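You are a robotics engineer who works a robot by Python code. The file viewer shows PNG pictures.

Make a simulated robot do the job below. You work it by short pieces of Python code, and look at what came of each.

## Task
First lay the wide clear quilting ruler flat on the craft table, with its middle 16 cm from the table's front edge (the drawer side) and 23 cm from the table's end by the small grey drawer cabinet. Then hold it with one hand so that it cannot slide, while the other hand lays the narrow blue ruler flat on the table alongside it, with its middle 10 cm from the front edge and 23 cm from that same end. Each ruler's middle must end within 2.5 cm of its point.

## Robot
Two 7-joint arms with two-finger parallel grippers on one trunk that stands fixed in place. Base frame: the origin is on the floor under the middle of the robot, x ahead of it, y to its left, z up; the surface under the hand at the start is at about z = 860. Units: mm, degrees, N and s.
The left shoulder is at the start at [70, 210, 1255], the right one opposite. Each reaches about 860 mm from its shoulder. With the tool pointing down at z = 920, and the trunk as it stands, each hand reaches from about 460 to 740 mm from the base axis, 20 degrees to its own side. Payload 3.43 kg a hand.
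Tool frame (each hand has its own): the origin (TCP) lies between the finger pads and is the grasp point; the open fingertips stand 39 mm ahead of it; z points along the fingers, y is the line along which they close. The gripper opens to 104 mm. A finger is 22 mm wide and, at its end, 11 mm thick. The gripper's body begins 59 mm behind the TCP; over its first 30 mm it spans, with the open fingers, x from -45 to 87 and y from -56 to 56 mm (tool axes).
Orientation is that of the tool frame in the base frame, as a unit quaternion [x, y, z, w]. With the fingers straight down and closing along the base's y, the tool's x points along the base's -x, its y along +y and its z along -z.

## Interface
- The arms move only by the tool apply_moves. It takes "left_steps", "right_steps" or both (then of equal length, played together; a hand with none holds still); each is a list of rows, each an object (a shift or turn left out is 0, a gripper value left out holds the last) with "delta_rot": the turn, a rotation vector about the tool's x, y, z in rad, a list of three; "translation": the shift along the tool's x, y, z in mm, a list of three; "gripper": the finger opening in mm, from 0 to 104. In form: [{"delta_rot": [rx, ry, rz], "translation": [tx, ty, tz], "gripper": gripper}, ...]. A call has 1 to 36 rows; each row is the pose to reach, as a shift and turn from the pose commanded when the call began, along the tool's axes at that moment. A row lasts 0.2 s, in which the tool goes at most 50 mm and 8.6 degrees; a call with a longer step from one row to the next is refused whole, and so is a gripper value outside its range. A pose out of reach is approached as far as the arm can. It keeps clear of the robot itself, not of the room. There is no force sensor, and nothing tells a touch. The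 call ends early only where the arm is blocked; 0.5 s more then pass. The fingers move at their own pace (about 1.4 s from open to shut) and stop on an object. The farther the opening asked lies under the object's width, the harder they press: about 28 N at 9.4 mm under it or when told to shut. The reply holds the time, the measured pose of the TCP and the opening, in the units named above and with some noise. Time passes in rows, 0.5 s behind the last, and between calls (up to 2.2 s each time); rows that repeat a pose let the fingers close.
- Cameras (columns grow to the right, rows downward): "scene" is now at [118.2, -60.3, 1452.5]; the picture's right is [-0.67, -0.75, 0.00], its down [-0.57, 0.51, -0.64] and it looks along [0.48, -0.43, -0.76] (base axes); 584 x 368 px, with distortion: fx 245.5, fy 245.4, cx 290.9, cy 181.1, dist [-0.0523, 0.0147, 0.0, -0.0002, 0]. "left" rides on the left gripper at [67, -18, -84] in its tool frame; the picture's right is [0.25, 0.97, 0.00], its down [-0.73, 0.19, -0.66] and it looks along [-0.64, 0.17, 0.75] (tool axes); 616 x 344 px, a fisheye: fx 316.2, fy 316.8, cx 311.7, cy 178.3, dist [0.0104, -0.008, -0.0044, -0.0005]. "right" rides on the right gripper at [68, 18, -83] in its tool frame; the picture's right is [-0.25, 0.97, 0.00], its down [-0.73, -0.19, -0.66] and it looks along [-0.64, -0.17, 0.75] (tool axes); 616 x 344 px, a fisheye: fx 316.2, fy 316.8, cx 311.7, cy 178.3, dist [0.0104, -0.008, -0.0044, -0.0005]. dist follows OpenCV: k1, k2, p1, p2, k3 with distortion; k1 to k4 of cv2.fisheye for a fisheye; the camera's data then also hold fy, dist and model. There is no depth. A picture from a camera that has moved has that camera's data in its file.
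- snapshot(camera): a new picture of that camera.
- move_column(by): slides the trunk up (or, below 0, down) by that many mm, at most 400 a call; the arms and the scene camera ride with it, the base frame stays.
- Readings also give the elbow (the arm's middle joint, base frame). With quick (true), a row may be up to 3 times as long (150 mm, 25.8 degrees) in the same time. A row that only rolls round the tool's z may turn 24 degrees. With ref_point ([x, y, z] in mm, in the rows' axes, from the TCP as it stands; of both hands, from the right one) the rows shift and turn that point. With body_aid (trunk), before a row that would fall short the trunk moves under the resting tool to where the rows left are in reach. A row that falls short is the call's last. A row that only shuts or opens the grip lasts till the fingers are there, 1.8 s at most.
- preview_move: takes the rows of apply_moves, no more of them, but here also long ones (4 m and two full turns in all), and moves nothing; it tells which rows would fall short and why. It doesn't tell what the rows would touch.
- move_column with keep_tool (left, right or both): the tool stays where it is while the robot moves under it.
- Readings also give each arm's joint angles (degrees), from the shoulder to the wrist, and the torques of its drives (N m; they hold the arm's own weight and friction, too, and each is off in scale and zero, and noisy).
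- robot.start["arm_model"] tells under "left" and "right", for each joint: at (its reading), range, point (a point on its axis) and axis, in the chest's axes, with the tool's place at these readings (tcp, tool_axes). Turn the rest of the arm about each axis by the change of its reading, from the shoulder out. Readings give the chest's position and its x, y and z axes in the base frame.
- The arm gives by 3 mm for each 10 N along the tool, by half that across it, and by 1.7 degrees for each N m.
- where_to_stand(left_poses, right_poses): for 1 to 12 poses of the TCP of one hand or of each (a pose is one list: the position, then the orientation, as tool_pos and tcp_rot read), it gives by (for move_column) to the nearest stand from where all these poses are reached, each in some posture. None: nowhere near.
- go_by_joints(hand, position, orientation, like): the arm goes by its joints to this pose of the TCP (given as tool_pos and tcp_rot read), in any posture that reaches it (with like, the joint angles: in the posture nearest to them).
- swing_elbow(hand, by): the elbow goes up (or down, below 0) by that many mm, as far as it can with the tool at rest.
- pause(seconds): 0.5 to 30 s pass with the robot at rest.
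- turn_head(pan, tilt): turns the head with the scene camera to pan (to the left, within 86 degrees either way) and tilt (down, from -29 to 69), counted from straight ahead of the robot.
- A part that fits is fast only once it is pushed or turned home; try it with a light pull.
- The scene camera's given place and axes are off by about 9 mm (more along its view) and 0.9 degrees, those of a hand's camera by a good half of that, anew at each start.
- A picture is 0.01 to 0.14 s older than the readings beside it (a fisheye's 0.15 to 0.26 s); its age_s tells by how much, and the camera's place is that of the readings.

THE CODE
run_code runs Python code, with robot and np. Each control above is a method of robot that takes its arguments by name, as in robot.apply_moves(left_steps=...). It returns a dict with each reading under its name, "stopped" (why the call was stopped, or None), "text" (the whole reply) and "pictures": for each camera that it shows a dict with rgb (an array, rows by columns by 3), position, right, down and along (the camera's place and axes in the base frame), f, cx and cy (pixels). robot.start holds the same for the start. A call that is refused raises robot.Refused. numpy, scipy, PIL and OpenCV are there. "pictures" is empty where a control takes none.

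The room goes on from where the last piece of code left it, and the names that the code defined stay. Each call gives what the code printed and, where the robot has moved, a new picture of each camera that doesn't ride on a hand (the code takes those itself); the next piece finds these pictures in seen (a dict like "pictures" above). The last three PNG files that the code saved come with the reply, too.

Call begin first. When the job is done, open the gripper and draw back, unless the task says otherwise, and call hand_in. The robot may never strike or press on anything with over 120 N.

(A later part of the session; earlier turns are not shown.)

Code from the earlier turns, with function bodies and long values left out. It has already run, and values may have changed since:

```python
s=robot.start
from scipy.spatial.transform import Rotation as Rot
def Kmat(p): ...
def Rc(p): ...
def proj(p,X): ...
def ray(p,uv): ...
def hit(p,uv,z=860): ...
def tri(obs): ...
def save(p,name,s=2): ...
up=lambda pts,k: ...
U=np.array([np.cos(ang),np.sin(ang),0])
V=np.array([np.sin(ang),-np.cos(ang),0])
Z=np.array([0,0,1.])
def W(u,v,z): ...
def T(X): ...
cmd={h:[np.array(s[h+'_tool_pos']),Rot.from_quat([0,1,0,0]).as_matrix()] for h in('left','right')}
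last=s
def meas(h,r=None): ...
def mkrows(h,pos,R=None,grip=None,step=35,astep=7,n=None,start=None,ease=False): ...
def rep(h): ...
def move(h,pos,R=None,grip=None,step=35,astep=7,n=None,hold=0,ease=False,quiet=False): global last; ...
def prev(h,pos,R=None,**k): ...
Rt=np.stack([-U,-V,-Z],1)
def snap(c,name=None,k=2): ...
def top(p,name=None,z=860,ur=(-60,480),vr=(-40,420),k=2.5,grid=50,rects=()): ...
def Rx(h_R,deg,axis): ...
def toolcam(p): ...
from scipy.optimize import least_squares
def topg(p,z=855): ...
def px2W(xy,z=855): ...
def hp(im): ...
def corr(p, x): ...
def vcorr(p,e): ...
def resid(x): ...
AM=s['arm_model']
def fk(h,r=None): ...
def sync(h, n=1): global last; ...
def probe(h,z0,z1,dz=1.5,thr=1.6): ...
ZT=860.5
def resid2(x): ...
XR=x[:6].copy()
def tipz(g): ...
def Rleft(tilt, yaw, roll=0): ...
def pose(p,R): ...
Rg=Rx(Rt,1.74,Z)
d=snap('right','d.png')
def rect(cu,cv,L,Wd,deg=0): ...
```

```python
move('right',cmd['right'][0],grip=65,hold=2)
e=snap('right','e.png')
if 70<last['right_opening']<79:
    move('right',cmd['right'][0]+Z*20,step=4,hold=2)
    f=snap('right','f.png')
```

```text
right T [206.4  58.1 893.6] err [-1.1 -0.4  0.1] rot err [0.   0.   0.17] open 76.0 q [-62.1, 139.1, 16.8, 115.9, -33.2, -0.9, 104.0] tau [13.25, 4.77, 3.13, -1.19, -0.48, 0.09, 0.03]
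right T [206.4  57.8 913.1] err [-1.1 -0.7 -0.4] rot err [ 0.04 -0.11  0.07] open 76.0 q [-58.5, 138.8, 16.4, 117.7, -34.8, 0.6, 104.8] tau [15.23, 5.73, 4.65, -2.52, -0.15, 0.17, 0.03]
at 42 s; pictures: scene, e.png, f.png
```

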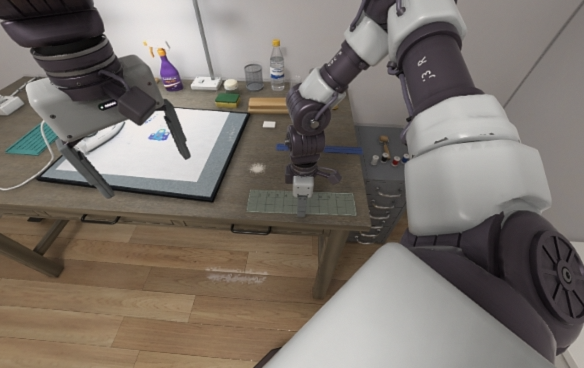

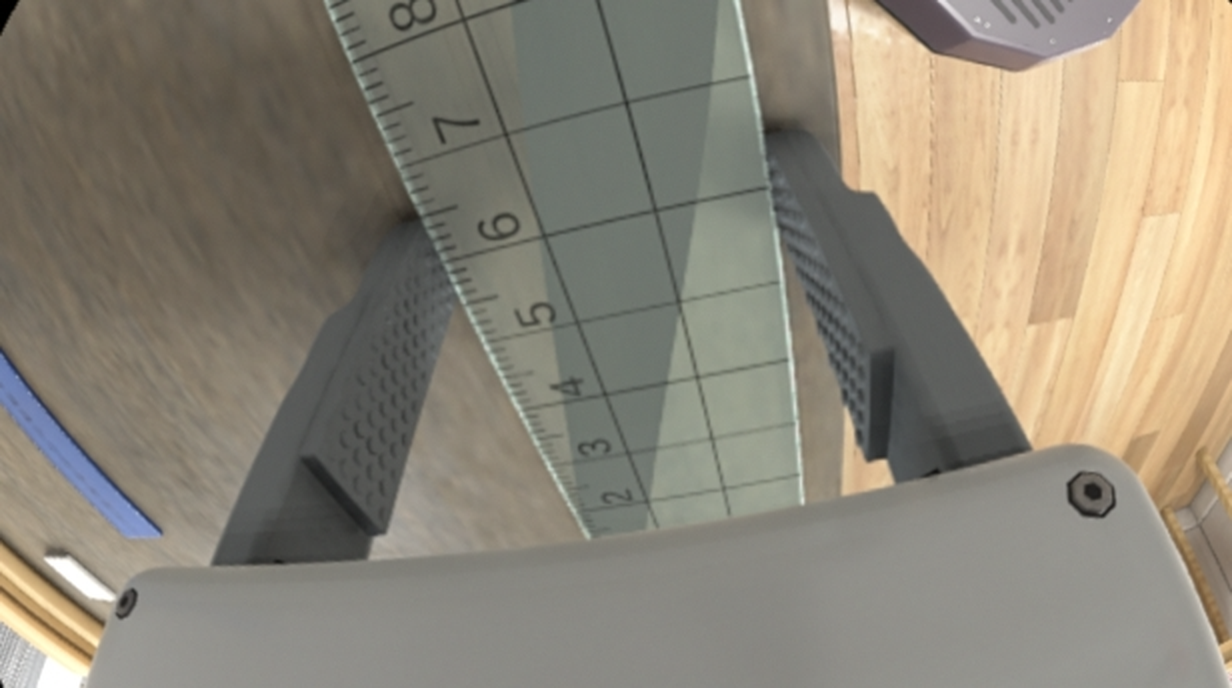

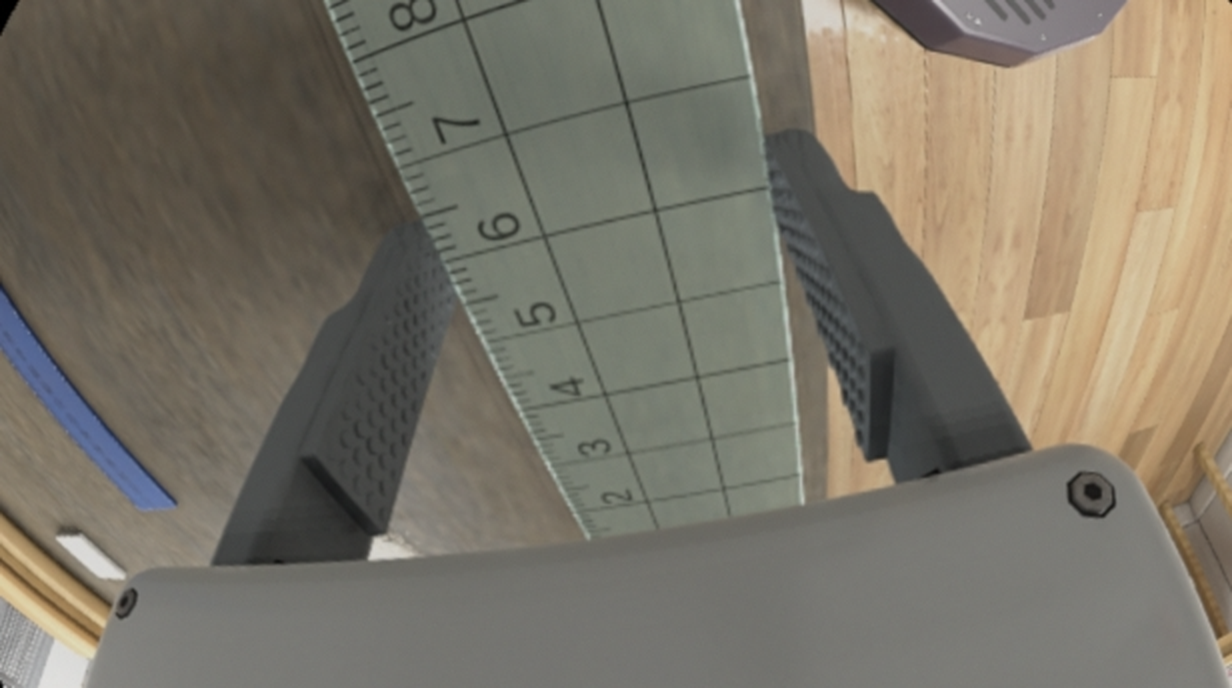

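```python
move('right',W(236.5,166,912),Rt,n=16,ease=True,hold=2)
sync('right',2)
move('right',W(236.5,166,900),Rt,step=4,hold=1)
lg=probe('right',898.5,893.5,dz=1.0,thr=1.5)
g_=snap('right','g.png')
top(corr(g_,XR),'tg.png',z=ZT+3,ur=(140,400),vr=(-20,240),k=4,grid=20,rects=[rect(237.5,166,304.8,76.2,0)])
```

```text
right T [235.2 166.2 911.3] err [-1.3  0.2 -0.7] rot err [ 0.15 -0.06 -0.19] open 76.0 q [-64.5, 142.1, 17.3, 91.5, -33.3, 18.5, 95.8] tau [18.07, 5.03, 3.91, -4.27, -0.06, 0.13, 0.05]
sync right [235.1 166.2 911.2] [0.   0.   0.05]
right T [237.3 165.6 901.1] err [ 0.8 -0.4  1.1] rot err [-0.11 -0.04  0.27] open 76.0 q [-66.2, 143.3, 16.3, 90.9, -30.9, 17.8, 96.5] tau [18.86, 5.05, 4.87, -4.33, -0.23, 0.12, 0.08]
898.5 meas [236.1 166.8 898.8] e 0.3 Fz -0.0 rot [0.  0.  0.2] [19.49  5.1   3.93 -4.37 -0.01  0.03 -0.07] 76.0
897.5 meas [236.4 166.9 898.4] e 0.9 Fz 3.0 rot [ 0.2 -0.3  0.2] [17.91  4.05  3.91 -5.3  -0.24  0.08 -0.02] 76.0
896.5 meas [235.4 165.7 896.6] e 0.1 Fz 1.9 rot [ 0.2 -0.2  0.2] [18.79  4.12  3.71 -4.17 -0.07  0.09  0.02] 76.0
895.5 meas [236.8 165.7 894.6] e -0.9 Fz 2.2 rot [ 0.2 -0.2  0.2] [18.4   4.5   4.16 -4.36 -0.08  0.08  0.04] 76.0
894.5 meas [237.1 165.7 894.2] e -0.3 Fz 1.5 rot [ 0.2 -0.2  0.2] [18.68  5.18  3.33 -5.02 -0.25  0.23  0.03] 76.0
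893.5 meas [234.8 167.  894.4] e 0.9 Fz 2.3 rot [ 0.2 -0.2  0.2] [18.22  4.68  3.97 -4.94 -0.21  0.18 -0.05] 76.0
at 51 s; pictures: scene, g.png, tg.png
```

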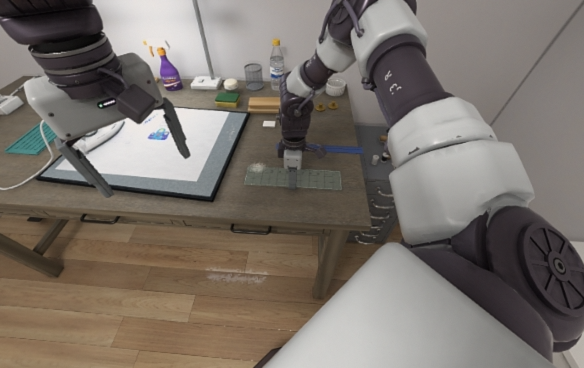

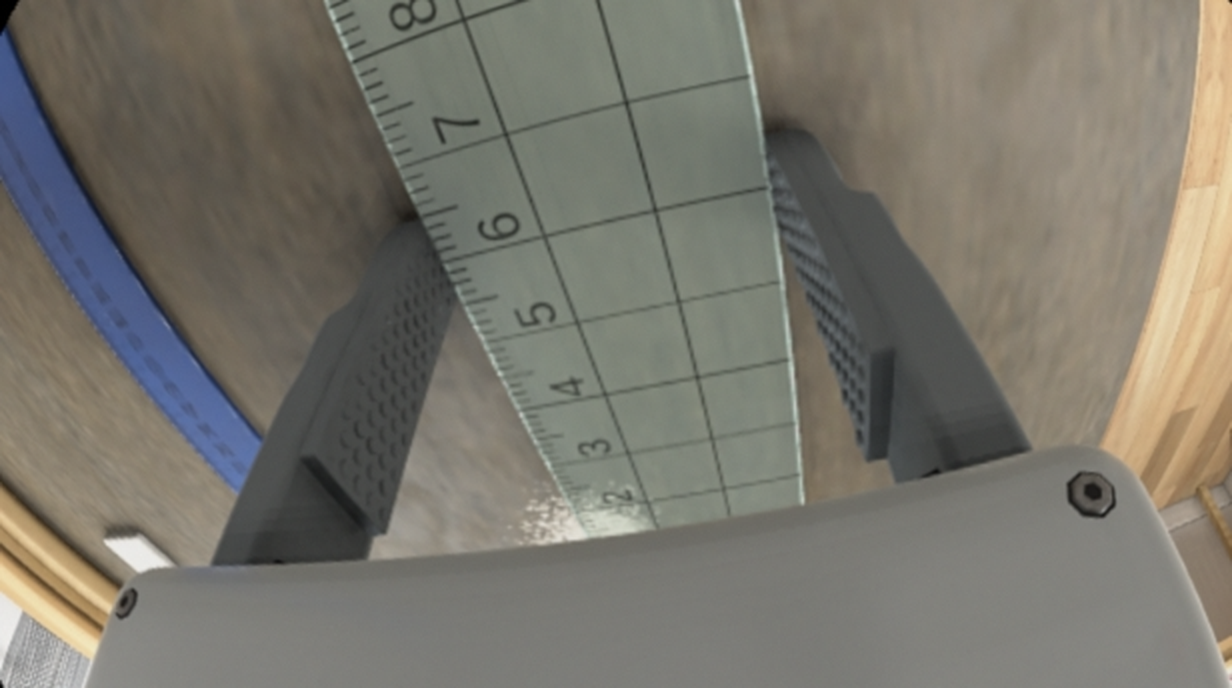

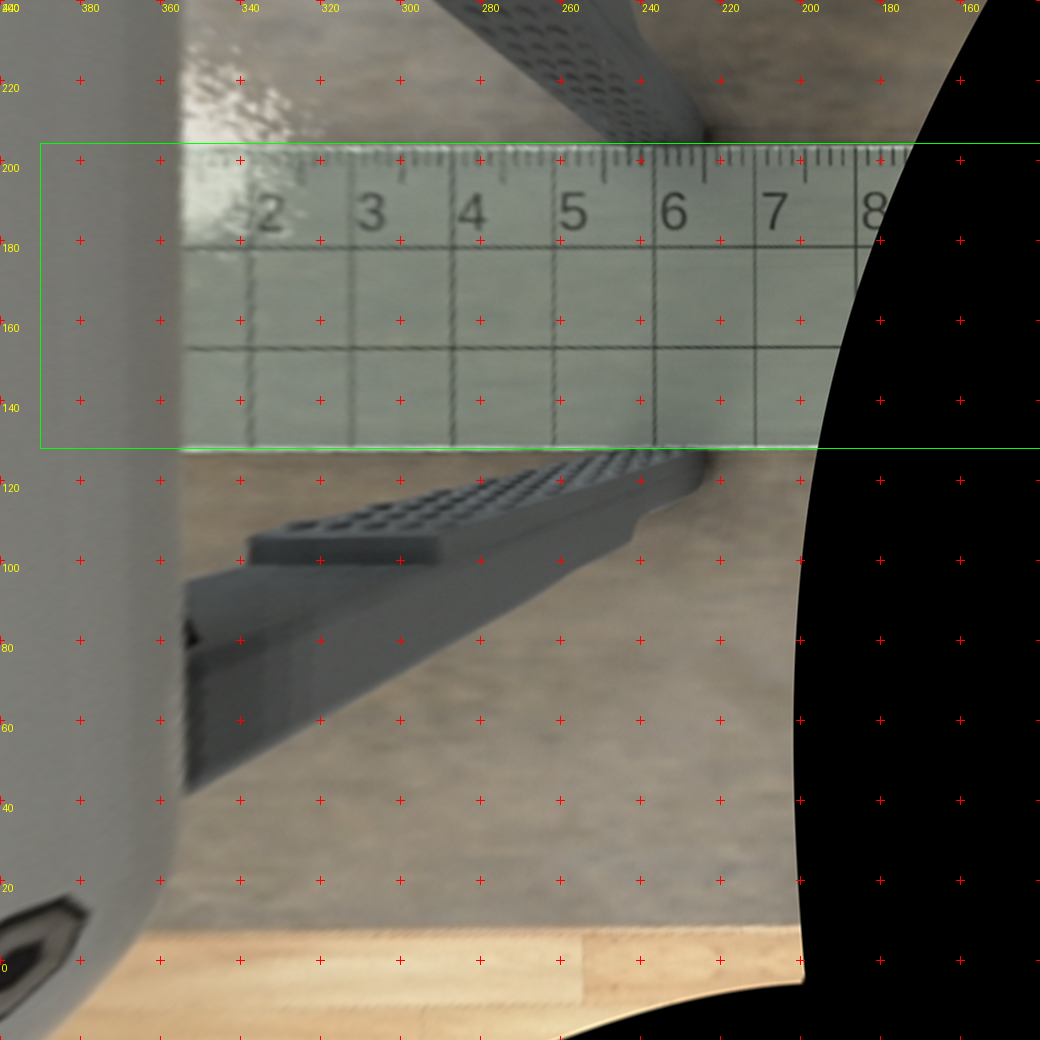

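```python
move('right',cmd['right'][0]-Z*0.8)
move('right',cmd['right'][0],grip=86,hold=1)
move('right',cmd['right'][0]+Z*40,step=8)
move('right',W(20,130,1060),Rt,grip=104,hold=2)
h=snap('right','h.png')
top(corr(h,XR),'th.png',z=ZT+1.5,ur=(-30,460),vr=(-20,360),k=3,rects=[rect(237.5,166,304.8,76.2,0)])
```

```text
right T [235.  166.5 894.3] err [-1.5  0.5  1.6] rot err [ 0.15 -0.06  0.17] open 76.0 q [-66.0, 146.4, 10.6, 90.8, -24.3, 18.9, 99.6] tau [18.13, 3.83, 2.63, -3.45, -0.09, 0.24, 0.04]
right T [236.6 164.  895.8] err [ 0.1 -2.   3.1] rot err [ 0.15 -0.06  0.17] open 85.3 q [-65.8, 146.3, 10.6, 91.0, -24.4, 18.9, 99.6] tau [16.9, 3.52, 1.94, -4.19, -0.15, -0.29, -0.06]
right T [236.3 166.3 931.7] err [-0.2  0.3 -1. ] rot err [ 0.3  -0.13  0.17] open 86.5 q [-61.6, 142.0, 17.3, 92.6, -35.0, 19.7, 95.3] tau [17.56, 5.93, 4.15, -4.03, -0.07, -0.02, -0.03]
right T [  18.6  129.6 1058. ] err [-1.4 -0.4 -2. ] rot err [ 0.3  -0.13  0.17] open 103.7 q [-6.6, 124.8, -19.2, 113.2, -52.0, 21.9, 72.1] tau [8.69, 16.07, 5.78, -4.17, -0.18, 0.06, 0.03]
at 56 s; pictures: scene, h.png, th.png
```

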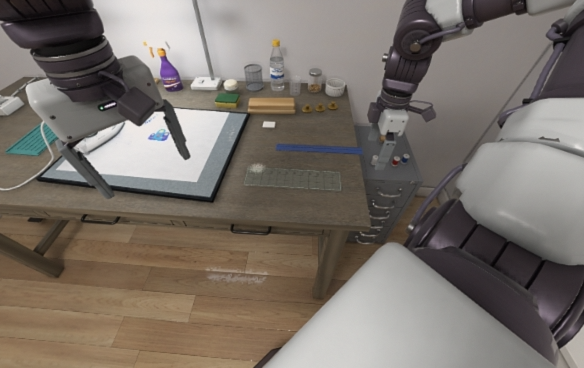

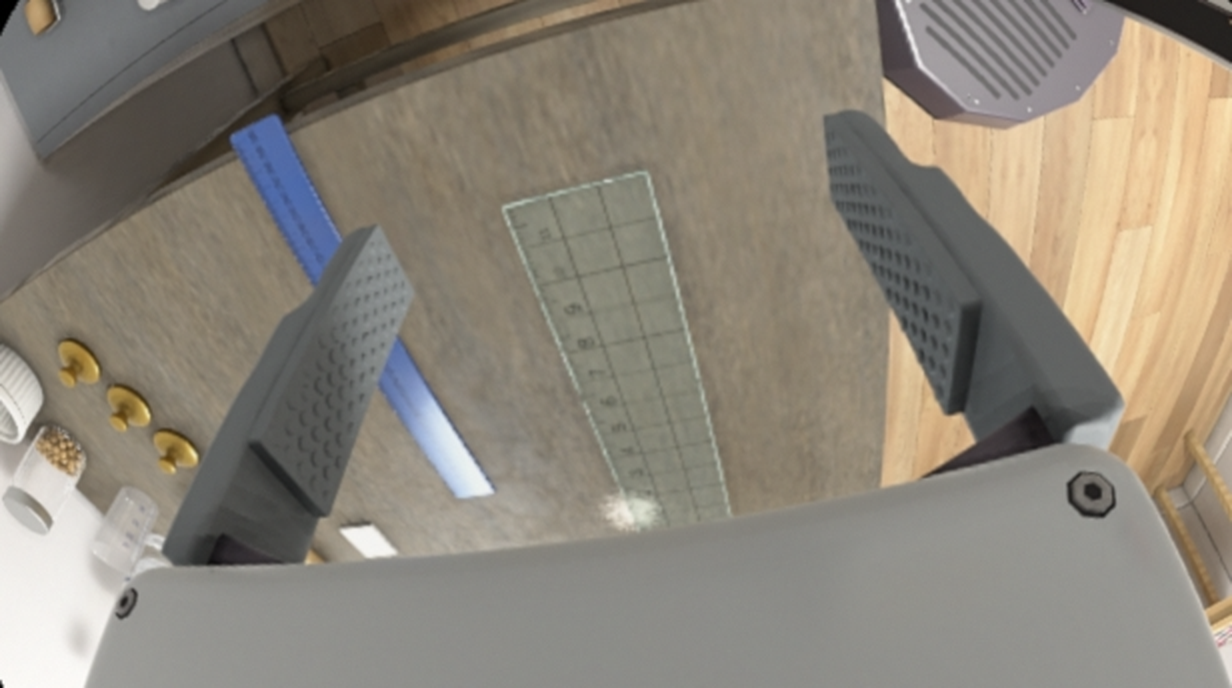

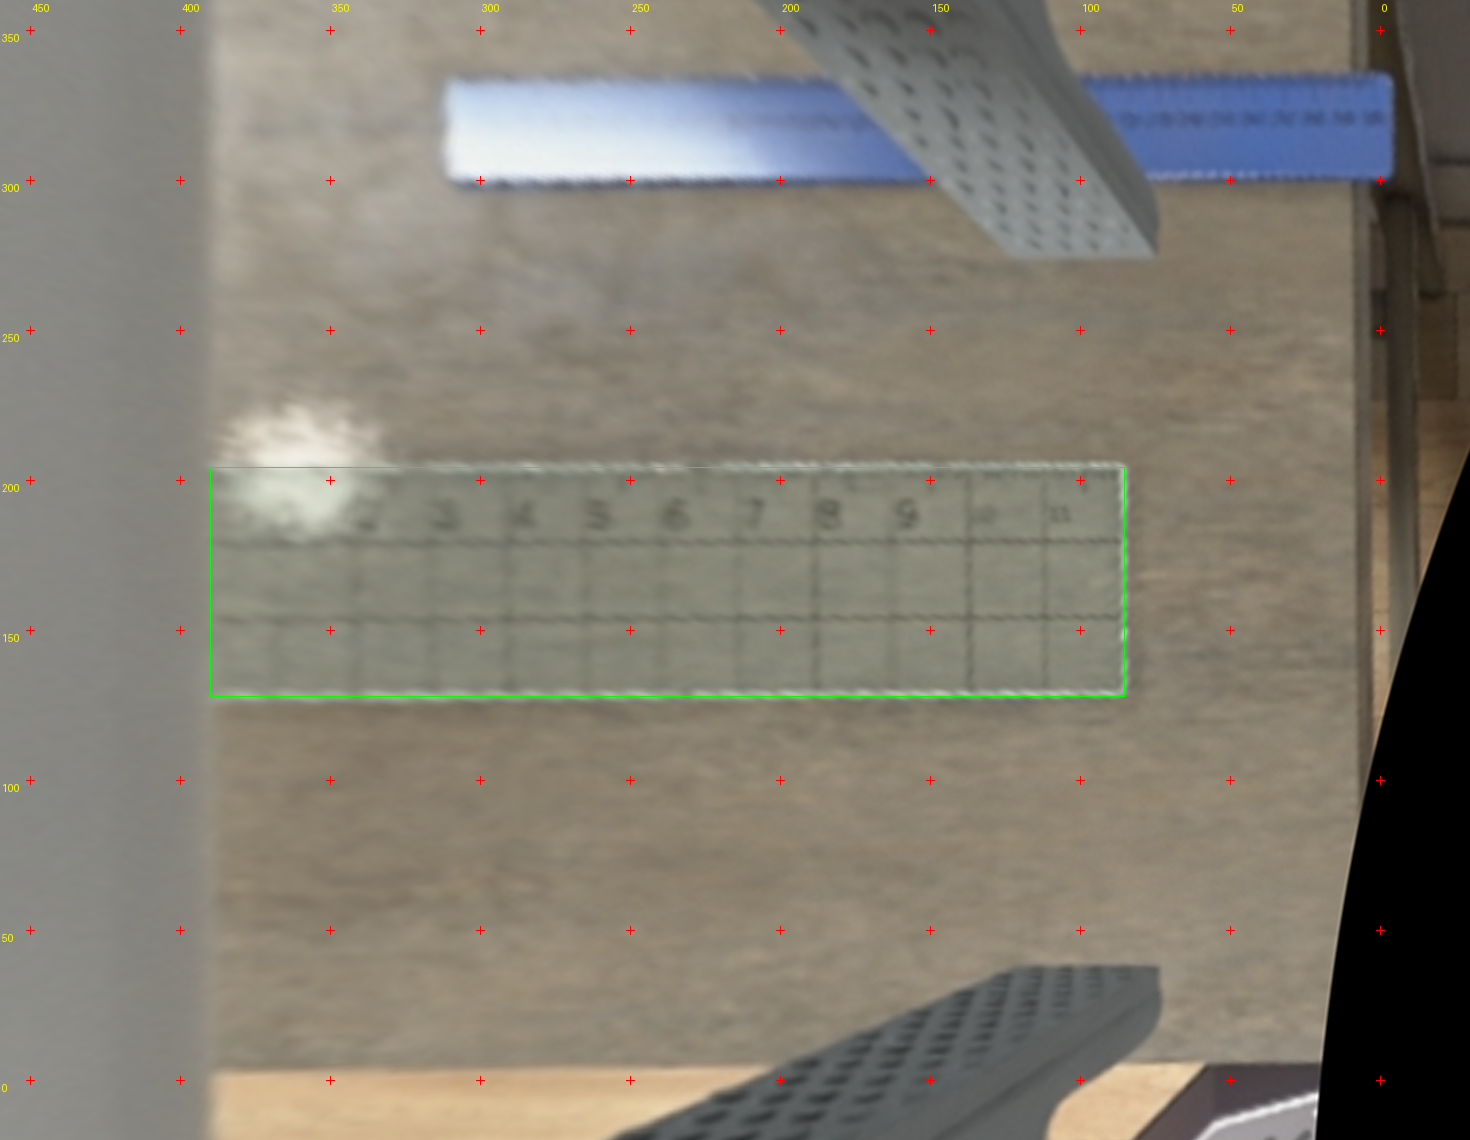

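```python
for v in(145,160):
 for tilt in(40,45,50,55,60):
  out=[]
  for yaw in(0,15,30):
        R=Rleft(tilt,yaw,0);p=W(368,v,ZT+3)-R[:,2]*tipz(0)
        r=robot.where_to_stand(left_poses=[pose(p-5*Z,R),pose(p+30*Z,R)],right_poses=[pose(W(150,315,885),Rt),pose(W(215,95,885),Rt)])
        out.append(r['text'])
  print(v,tilt,out)
def FKq(h,q,dz=0):
    m=AM[h]; dq=np.radians(np.array(q)-m['at'])
    R=np.eye(3);t=np.zeros(3);ps=[]
    for i in range(7):
        p=R@np.array(m['point'][i])+t;a=R@np.array(m['axis'][i]);a/=np.linalg.norm(a)
        ps.append(p);Ri=Rot.from_rotvec(a*dq[i]).as_matrix();R=Ri@R;t=Ri@(t-p)+p
    A=np.array(s['chest axes']).T;c=np.array(s['chest position'])+dz*Z
    return A@(R@np.array(m['tcp'])+t)+c, A@R@np.array(m['tool_axes']).T,[A@p+c for p in ps]
def IK(h,p,R,q0,dz=0,w=0.02):
    rg=np.array(AM[h]['range'])
    def f(q):
        P,Rr,_=FKq(h,q,dz)
        return np.r_[P-p,np.degrees(Rot.from_matrix(Rr@R.T).as_rotvec())*3,w*(q-q0)]
    so=least_squares(f,np.clip(q0,rg[:,0]+1,rg[:,1]-1),bounds=(rg[:,0],rg[:,1]))
    return so.x,np.linalg.norm(so.fun[:6])
print(FKq('left',last['left_joint angles'])[:2])
rng=np.random.default_rng(0)
R=Rleft(45,15,0);p=W(368,155,ZT+3)-R[:,2]*tipz(0)
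rg=np.array(AM['left']['range'])
for i in range(14):
    q0=np.array(last['left_joint angles']) if i==0 else rng.uniform(rg[:,0],rg[:,1])
    q,e=IK('left',p,R,q0,-200,w=0.003)
    if e<2: print(np.round(q),round(e,1),'elbow',T(FKq('left',q,-200)[2][3]),'wrist',T(FKq('left',q,-200)[2][5]))
```

```text
145 40 ['by: -200.0', 'by: -200.0', 'by: -200.0']
145 45 ['by: -200.0', 'by: -200.0', 'by: -200.0']
145 50 ['by: -200.0', 'by: -200.0', 'by: -200.0']
145 55 ['by: -200.0', 'by: -200.0', 'by: -200.0']
145 60 ['by: -200.0', 'by: -200.0', 'by: -200.0']
160 40 ['by: -200.0', 'by: -200.0', 'by: -200.0']
160 45 ['by: -200.0', 'by: -200.0', 'by: -200.0']
160 50 ['by: -200.0', 'by: -200.0', 'by: -200.0']
160 55 ['by: -200.0', 'by: -200.0', 'by: -200.0']
160 60 ['by: -200.0', 'by: -200.0', 'by: -200.0']
(array([ 441.16641914,  -45.789027  , 1229.49553468]), array([[-1.00001251, -0.00187491,  0.00041613],
       [-0.00185327,  1.00000658,  0.00018336],
       [-0.00041773,  0.00018418, -1.00002228]]))
[ 94. -15. -94.  59. -44.  -5. -77.] 0.0 elbow [ 504.7 -255.2 1077.6] wrist [ 408.2    5.3 1018.6]
[ 114.  -23. -137.   65.   -8.    9.  -37.] 0.0 elbow [ 452.9 -252.4 1165.2] wrist [ 408.1    5.3 1018.6]
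[ 86. -15. -77.  56. -53. -15. -90.] 0.0 elbow [ 503.1 -253.9 1040.6] wrist [ 408.1    5.3 1018.6]
[  80.  -17.  -62.   53.  -59.  -26. -102.] 0.0 elbow [ 493.5 -252.5 1008.4] wrist [ 408.1    5.3 1018.6]
[ 85. -15. -75.  55. -54. -16. -92.] 0.0 elbow [ 502.1 -253.7 1035.9] wrist [ 408.1    5.3 1018.6]
[ 102.  -16. -110.   62.  -32.    3.  -62.] 0.0 elbow [ 495.2 -255.6 1115.5] wrist [ 408.1    5.3 1018.6]
at 56 s; pictures: scene
```

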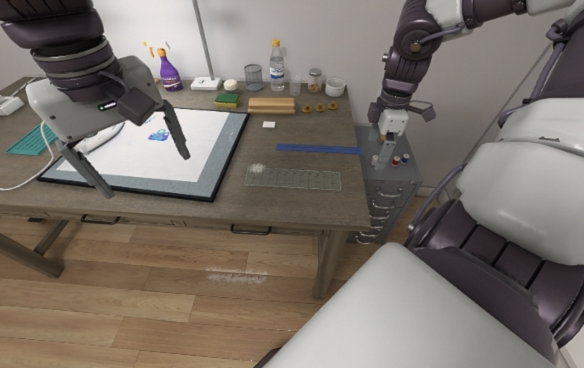

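```python
for dz in(-120,-160,-200):
    q=np.array(last['right_joint angles'])
    print('dz',dz)
    for P in[(20,130,1058),(130,315,930),(130,315,885),(100,200,905),(100,95,905),(215,95,885)]:
        q,e=IK('right',W(*P),Rt,q,dz);ps=FKq('right',q,dz)[2]
        print(P,np.round(q),round(e,1),'elbow',T(ps[3]),'wrist',T(ps[5]))
    q,e=IK('left',p,R,np.array([100,-15,-110,60,-32,3,-62.]),dz);print('left',np.round(q),round(e,1))
```

```text
dz -120
(20, 130, 1058) [  0. 137. -17. 108. -58.  39.  67.] 0.0 elbow [ -98.1  -78.2 1388.1] wrist [  20.   130.1 1257.5]
(130, 315, 930) [-58. 142.  -1.  57. -33.  55.  73.] 0.0 elbow [  80.4   58.  1256.5] wrist [ 130.   315.  1129.5]
(130, 315, 885) [-63. 140.   2.  56. -31.  51.  74.] 0.0 elbow [  79.8   66.5 1229.9] wrist [ 130.   315.1 1084.5]
(100, 200, 905) [-37. 134.  -6.  96. -36.  29.  80.] 0.0 elbow [  -0.9   26.8 1313.7] wrist [ 100.   200.1 1104.5]
(100, 95, 905) [-25. 134. -10. 121. -37.  15.  91.] 0.0 elbow [ -35.1   -0.3 1341.4] wrist [ 100.    95.1 1104.5]
(215, 95, 885) [-43. 145.   7. 114. -32.  17. 105.] 0.0 elbow [  73.5   22.1 1329.2] wrist [ 215.    95.  1084.5]
left [  93.  -17. -115.   58.  -27.   -1.  -67.] 0.0
dz -160
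(20, 130, 1058) [  1. 141. -17. 104. -60.  46.  64.] 0.0 elbow [ -85.4  -94.5 1367. ] wrist [  20.   130.1 1257.5]
(130, 315, 930) [-54. 143.  -3.  55. -36.  59.  71.] 0.0 elbow [  83.3   50.1 1235.8] wrist [ 130.   315.  1129.5]
(130, 315, 885) [-59. 141.   0.  56. -34.  54.  72.] 0.0 elbow [  79.9   59.3 1212.8] wrist [ 130.   315.1 1084.5]
(100, 200, 905) [-32. 136.  -7.  96. -39.  34.  79.] 0.0 elbow [  -5.    12.2 1295.4] wrist [ 100.   200.1 1104.5]
(100, 95, 905) [-18. 136. -10. 121. -40.  21.  90.] 0.0 elbow [ -44.4  -21.6 1323.3] wrist [ 100.    95.1 1104.5]
(215, 95, 885) [-37. 146.   7. 115. -34.  22. 105.] 0.0 elbow [  61.2    5.  1313.9] wrist [ 215.    95.  1084.5]
left [  98.  -17. -112.   61.  -30.    1.  -64.] 0.0
dz -200
(20, 130, 1058) [  0. 146. -17.  99. -61.  53.  60.] 0.0 elbow [ -66.8 -110.1 1345.4] wrist [  20.   130.1 1257.5]
(130, 315, 930) [-52. 145.  -6.  53. -38.  64.  68.] 0.0 elbow [  89.    42.1 1211.8] wrist [ 130.   315.  1129.5]
(130, 315, 885) [-55. 143.  -2.  55. -37.  58.  70.] 0.0 elbow [  82.7   51.4 1192.7] wrist [ 130.   315.1 1084.5]
(100, 200, 905) [-27. 139.  -8.  95. -42.  38.  77.] 0.0 elbow [  -5.6   -3.1 1275.6] wrist [ 100.   200.1 1104.5]
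(100, 95, 905) [-13. 138. -10. 120. -43.  27.  89.] 0.0 elbow [ -50.4  -43.5 1303.1] wrist [ 100.    95.1 1104.5]
(215, 95, 885) [-31. 147.   7. 114. -37.  28. 104.] 0.0 elbow [  50.4  -13.7 1295.9] wrist [ 215.    95.  1084.5]
left [ 102.  -16. -110.   62.  -33.    3.  -63.] 0.0
at 56 s; pictures: none, as the robot has not moved
```

```python
move('right',W(90,220,1000),Rt,hold=1)
last=robot.move_column(by=-160,keep_tool='right'); print(last['text'])
sync('left',3); sync('right',3)
RL=Rleft(45,18,0)
tipL=W(370,158,ZT+3)
PL=tipL-RL[:,2]*tipz(0)
prev('left',PL+Z*70,RL,step=20,astep=6)
```

```text
right T [  89.3  220.1 1000.3] err [-0.7  0.1  0.3] rot err [ 0.3  -0.13  0.17] open 103.7 q [-42.4, 127.9, 2.9, 89.7, -43.8, 27.2, 72.8] tau [13.95, 11.42, 4.95, -4.62, -0.05, 0.02, 0.05]
clock: 60.5
left_tool_pos: [442.1, -48.8, 1070.5]
left_tcp_rot: [-0.001, 1.0, 0.001, -0.001]
left_opening: 104.1
left_joint angles: [144.0, -3.3, -118.2, 92.6, -54.4, 52.3, -170.7]
left_joint torques: [14.73, 7.11, 3.79, -5.91, 0.05, -0.2, -0.1]
left_elbow: [288.4, 164.8, 1372.3]
right_tool_pos: [444.1, -539.1, 998.9]
right_tcp_rot: [-0.38, 0.925, 0.001, 0.001]
right_opening: 103.7
right_joint angles: [-25.1, 138.8, -3.6, 85.5, -54.3, 45.6, 66.2]
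right_joint torques: [12.47, 12.87, 4.24, -6.68, -0.02, 0.03, 0.19]
right_elbow: [209.7, -443.0, 1326.2]
trunk travel left (down, up): [-590.0, 350.0]
chest position: [2.8, -2.0, 1095.9]
chest axes: [[1.0, 0.0, -0.0033], [0.0, 1.0, 0.0022], [0.0033, -0.0022, 1.0]]
head pan, tilt: [-41.8, 49.6]
sync left [ 433.3 -130.9 1070. ] [0.   0.   0.05]
sync right [ 89.6 220.3 999.2] [0. 0. 0.]
every row is in reach
at 64 s; pictures: scene
```

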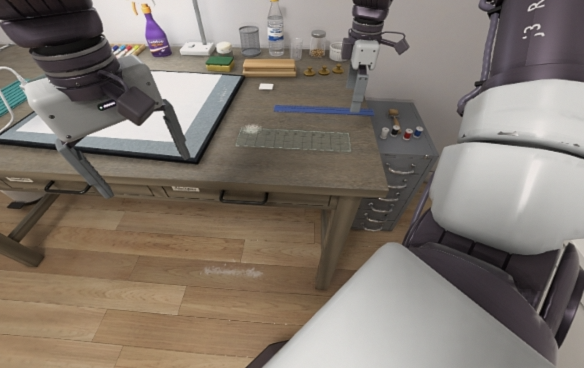

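```python
move('left',PL+Z*70,RL,grip=0,step=20,astep=6,hold=2)
print(T(last['left_elbow']))
sync('left',3)
l1=snap('left','l1.png')
last=robot.turn_head(pan=-36,tilt=32)
s1=snap('scene','s1.png',3)
r1=snap('right','r1.png')
```

```text
left T [374.4 144.5 948.4] err [ 0.1 -0.2  0.9] rot err [-0.07  0.1  -0.08] open 0.0 q [98.0, -14.1, -93.3, 58.2, -45.1, 0.6, -77.5] tau [21.84, 1.37, 6.62, -1.64, 1.34, -0.35, -0.07]
[ 507.5 -256.1 1137.3]
sync left [374.3 144.5 948.5] [0.05 0.05 0.  ]
at 72 s; pictures: scene, l1.png, s1.png, r1.png
```

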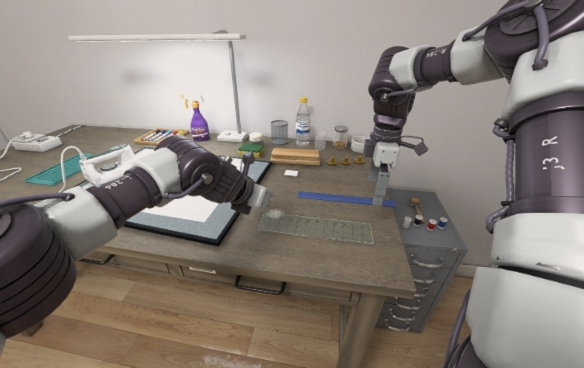

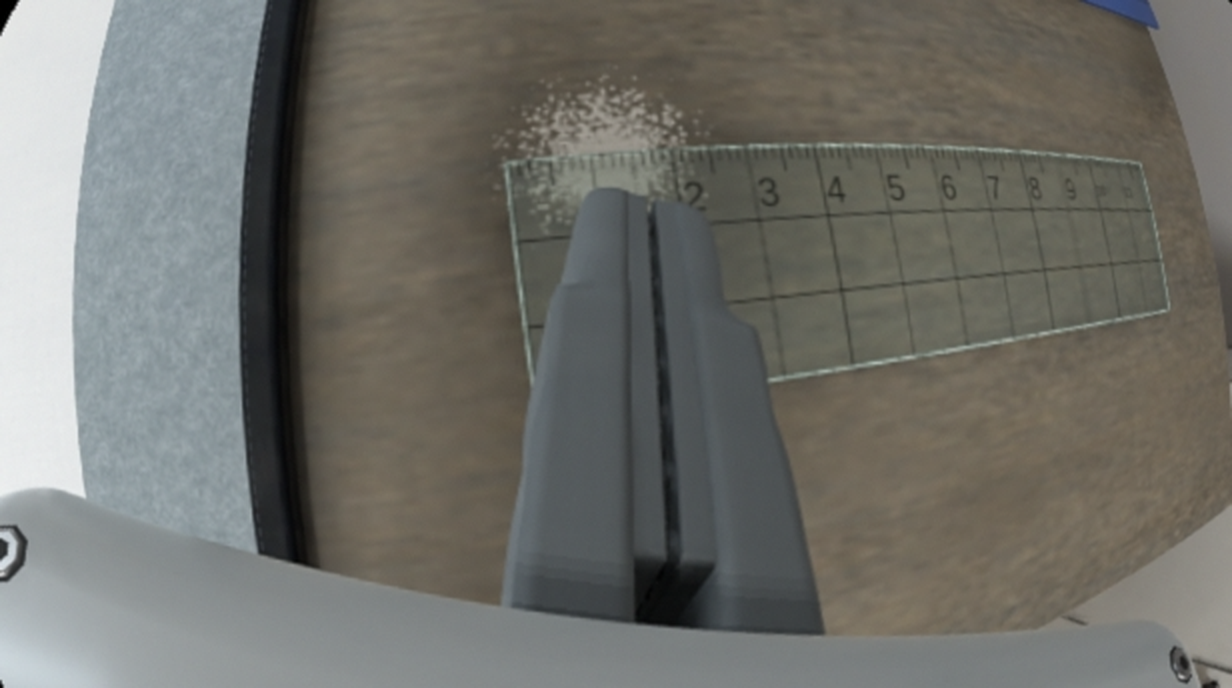

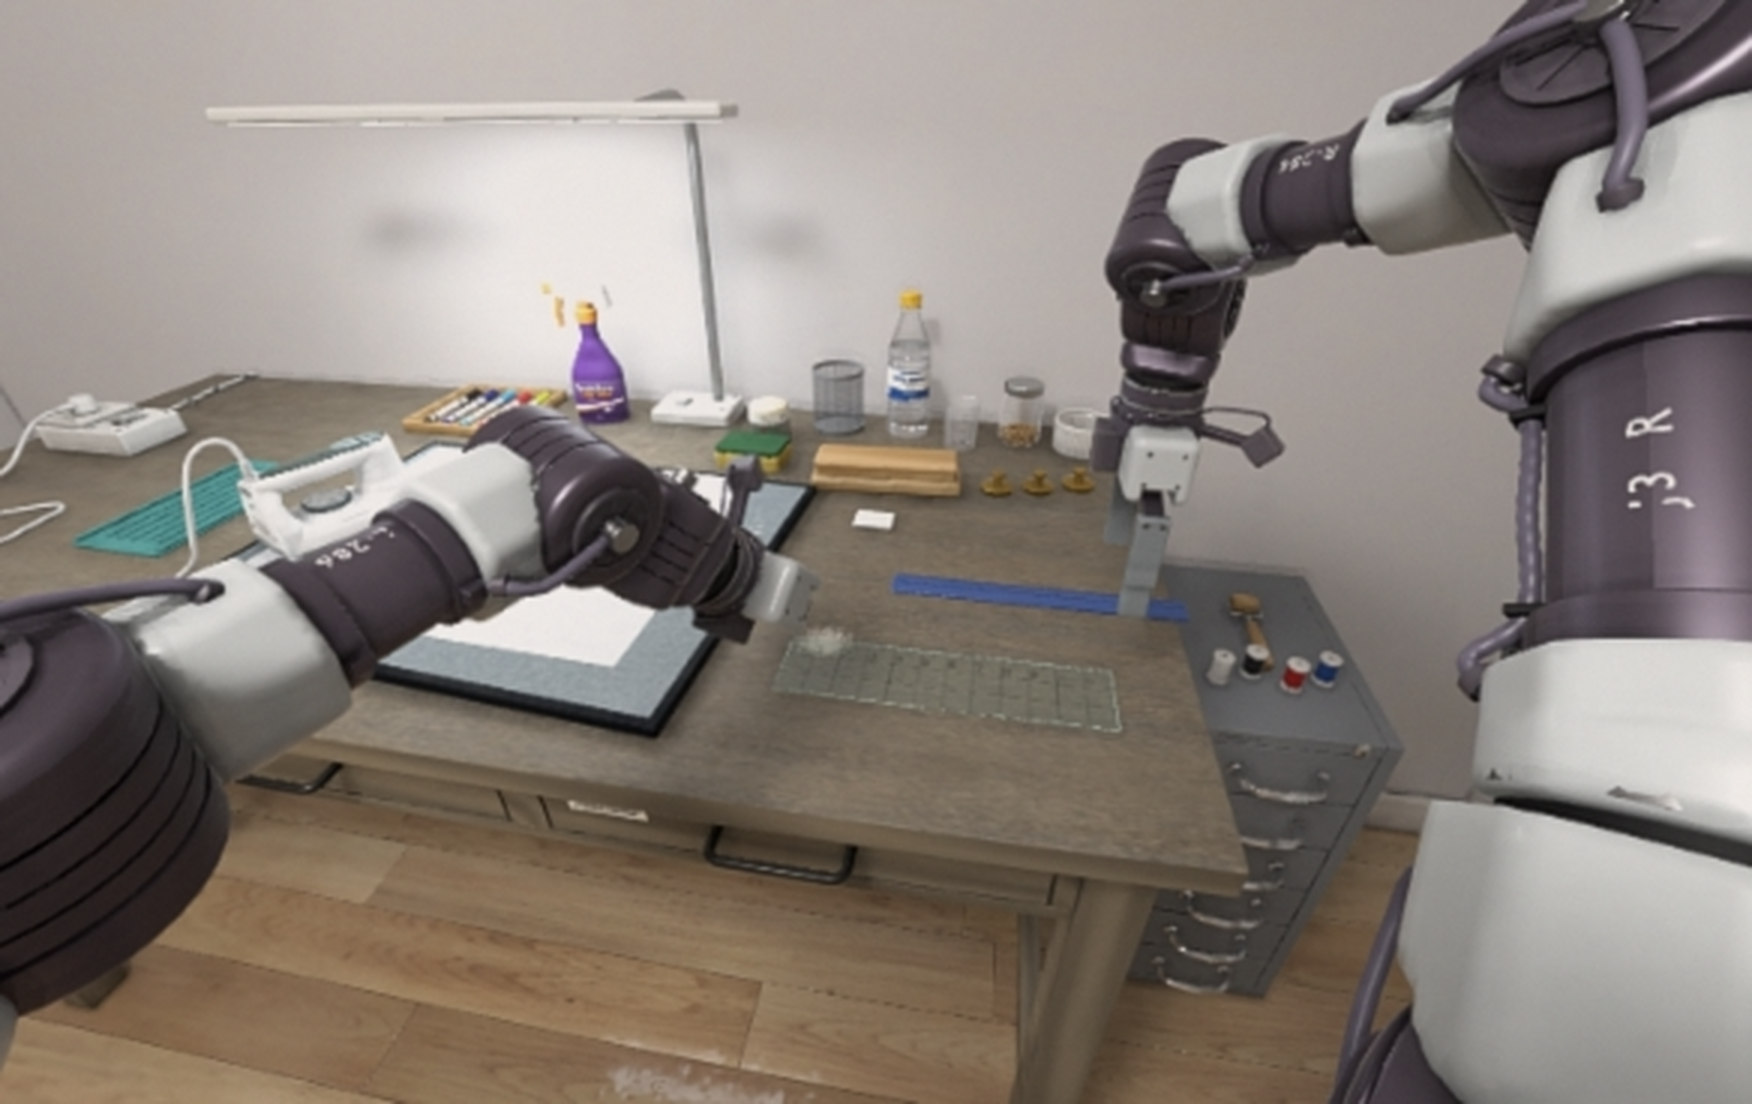

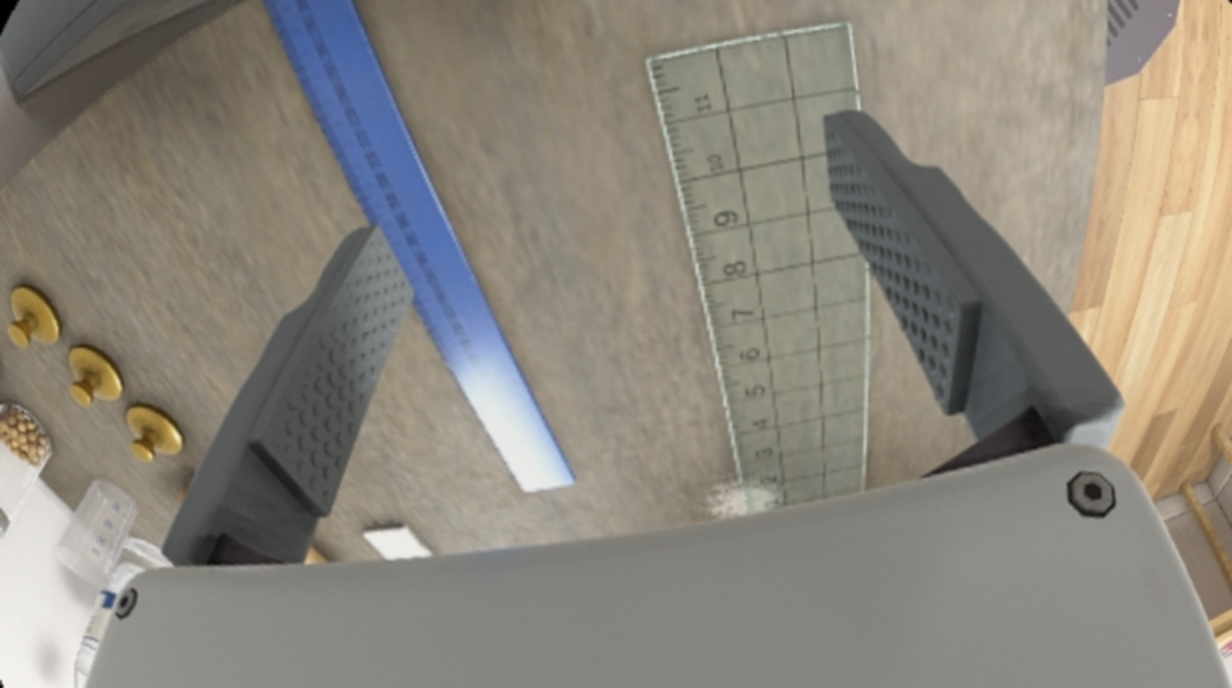

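```python
tipL=W(366,165,ZT+3+7.8)
PL=tipL-RL[:,2]*tipz(0)
move('left',PL+Z*14,RL,step=12,hold=2)
sync('left',2)
l2=snap('left','l2.png')
I=top(l2,'tl2.png',z=ZT+3,ur=(200,460),vr=(80,260),k=4,grid=20,rects=[rect(237.5,166,304.8,76.2,0)])
s2=snap('scene','s2.png',3)
```

```text
left T [369.7 150.7 899.4] err [-0.6 -1.   0.1] rot err [ 0.08  0.06 -0.05] open 0.0 q [93.0, -15.9, -96.4, 55.3, -41.1, -0.8, -80.2] tau [22.3, 1.23, 7.05, -0.99, 1.51, -0.29, 0.03]
sync left [369.9 150.8 899.8] [0.05 0.   0.05]
at 74 s; pictures: scene, l2.png, tl2.png, s2.png
```

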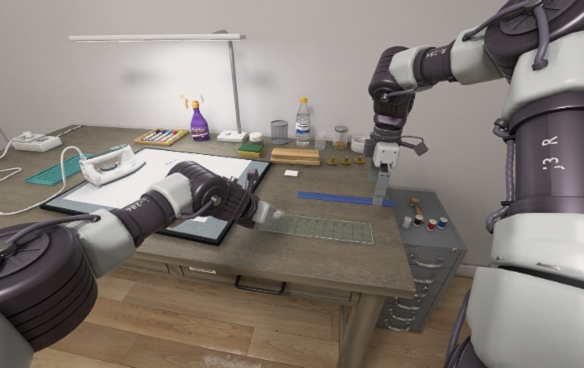

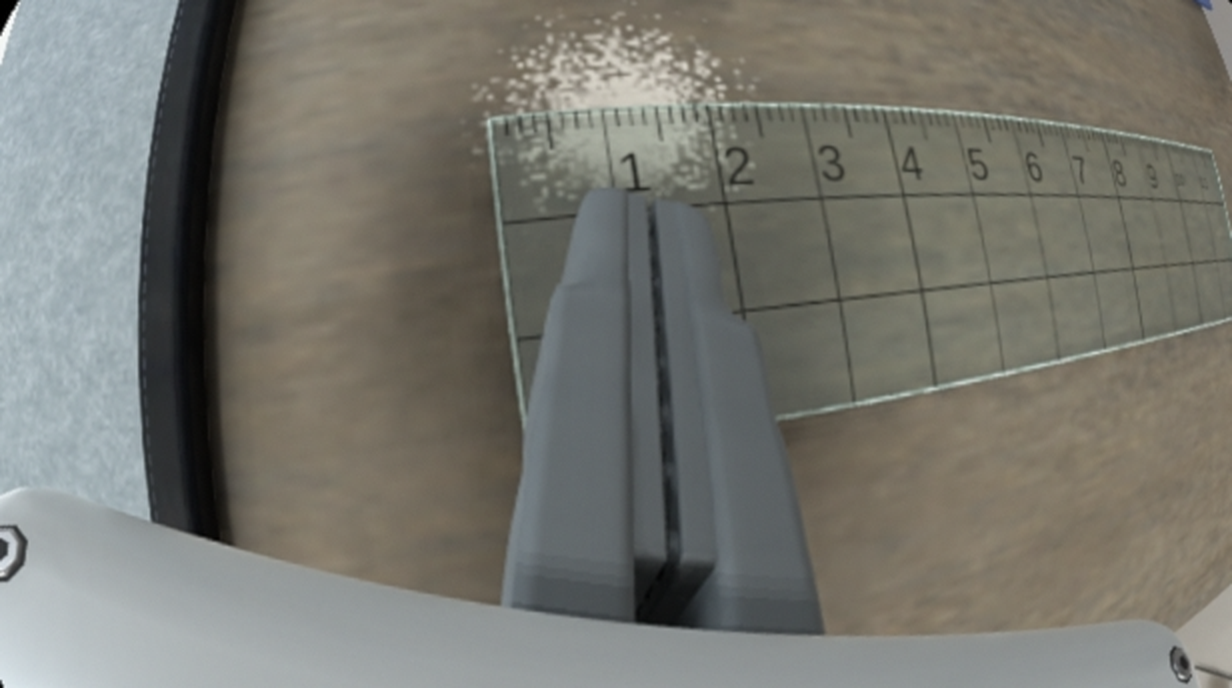

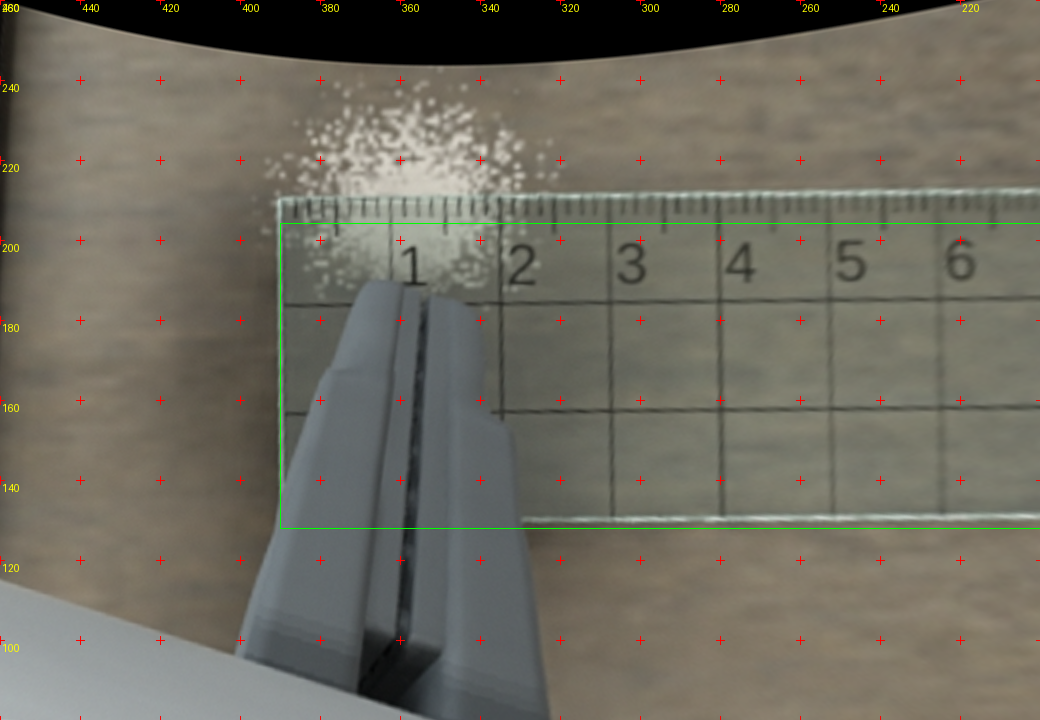

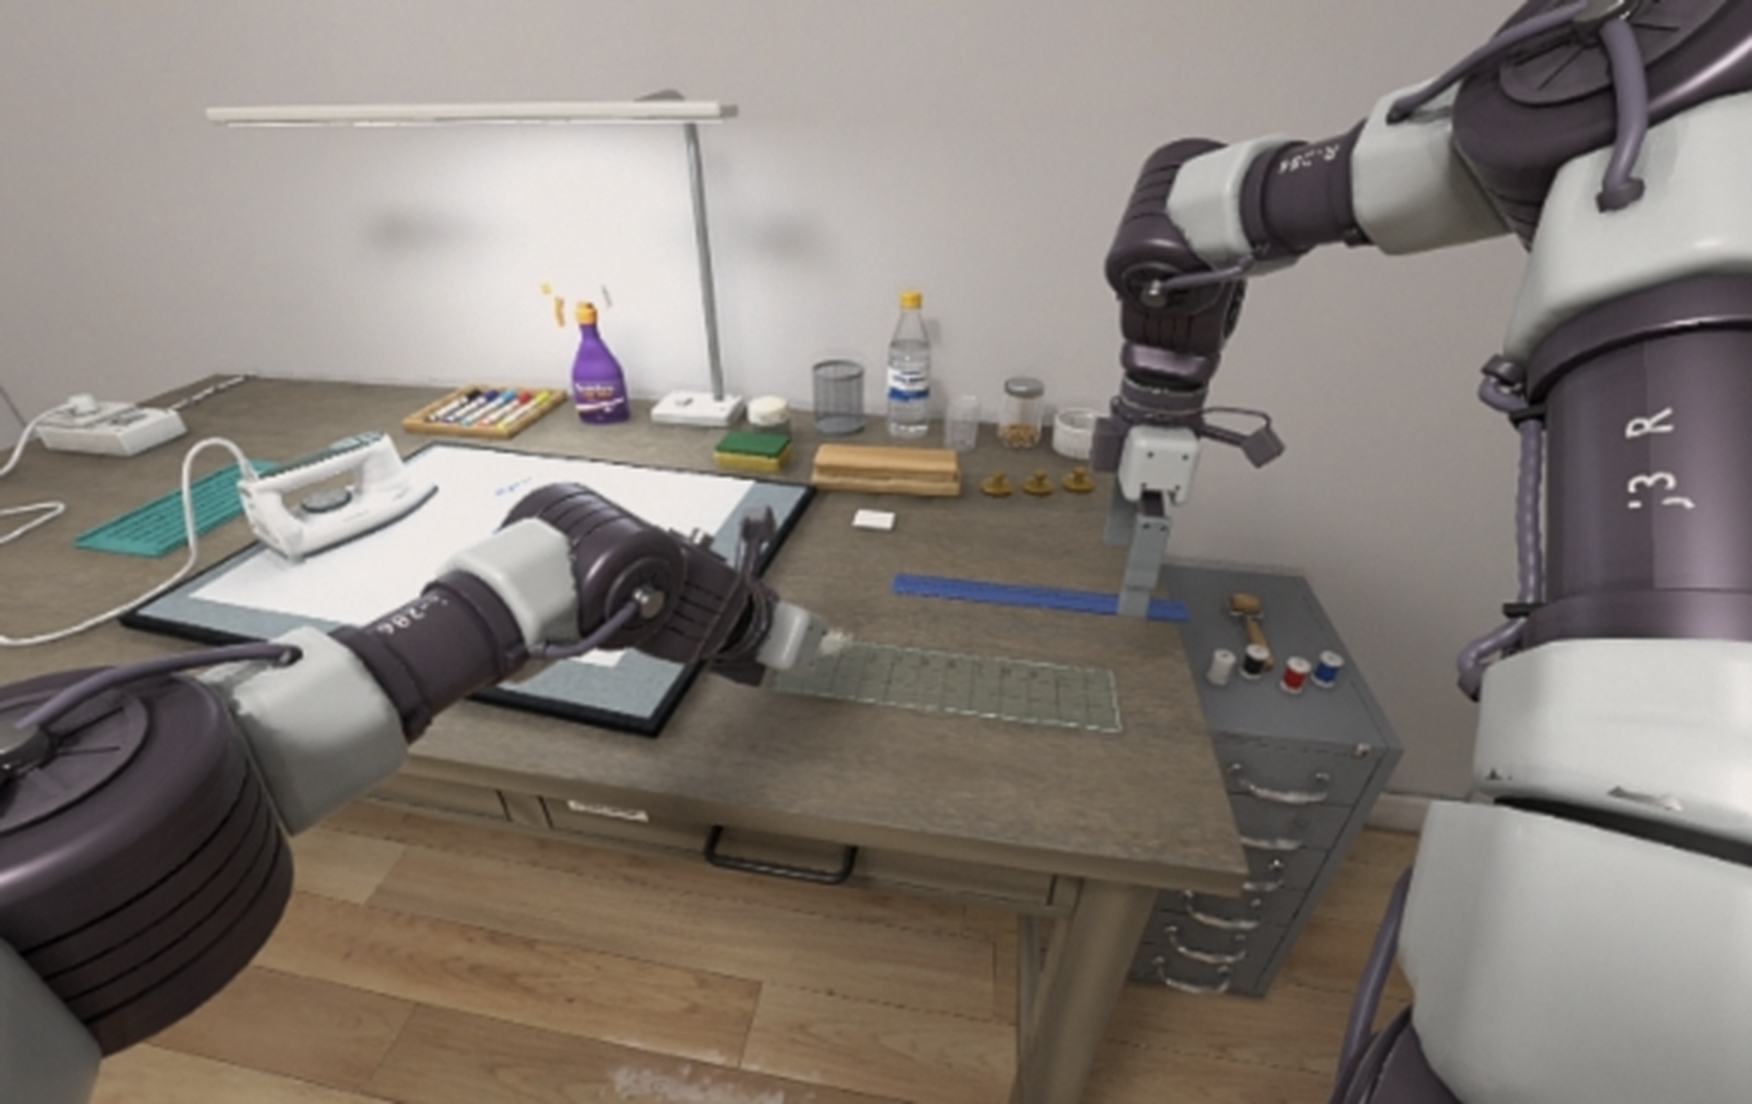

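```python
tauL0=np.array(last['left_joint torques'])
lg=probe('left',898,880,dz=1.5,thr=2.2)
l3=snap('left','l3.png')
```

```text
898.0 meas [370.3 150.6 897.2] e -0.8 Fz -0.0 rot [ 0.2 -0.1 -0.3] [21.33  1.06  7.12 -0.8   1.6  -0.31 -0.05] 0.0
896.5 meas [369.5 152.  895.5] e -1.0 Fz 0.9 rot [-0.  -0.2  0. ] [20.83 -0.27  6.77 -1.27  1.62 -0.15 -0.14] 0.0
895.0 meas [370.6 151.8 893.8] e -1.2 Fz -0.2 rot [-0.  -0.2  0. ] [21.37 -0.42  7.31 -1.45  1.55 -0.3  -0.08] 0.0
893.5 meas [368.8 152.4 892.6] e -0.9 Fz 0.3 rot [-0.  -0.2  0. ] [21.03 -0.49  7.18 -1.32  1.65 -0.23 -0.09] 0.0
892.0 meas [370.7 151.5 890.7] e -1.3 Fz 1.0 rot [-0.  -0.2  0. ] [20.7   1.2   6.74 -1.1   1.61 -0.09 -0.11] 0.0
890.5 meas [370.3 151.8 890.9] e 0.4 Fz 0.2 rot [-0.  -0.2  0. ] [21.43 -0.56  6.78 -1.13  1.59 -0.28 -0.07] 0.0
889.0 meas [369.7 150.  887.5] e -1.5 Fz -0.2 rot [-0.1 -0.1 -0.1] [21.59  0.61  6.97 -0.92  1.56 -0.22 -0.08] 0.0
887.5 meas [371.  149.9 886.2] e -1.3 Fz 0.8 rot [ 0.1  0.  -0.2] [21.18  0.6   6.48 -0.37  1.57 -0.22  0.  ] 0.0
886.0 meas [372.1 152.  885.3] e -0.7 Fz 0.4 rot [ 0.  -0.1 -0.2] [21.48  0.25  6.54 -0.64  1.5  -0.26 -0.03] 0.0
884.5 meas [372.  151.9 885.2] e 0.7 Fz 4.6 rot [-0.1 -0.   0.2] [18.74 -0.05  5.82 -0.53  0.89 -0.06 -0.16] 0.0
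883.0 meas [372.1 151.8 885.1] e 2.1 Fz 5.4 rot [-0.3 -0.2 -0.1] [18.67 -0.3   5.02 -0.95  0.56 -0.11 -0.09] 0.0
at 80 s; pictures: scene, l3.png
```

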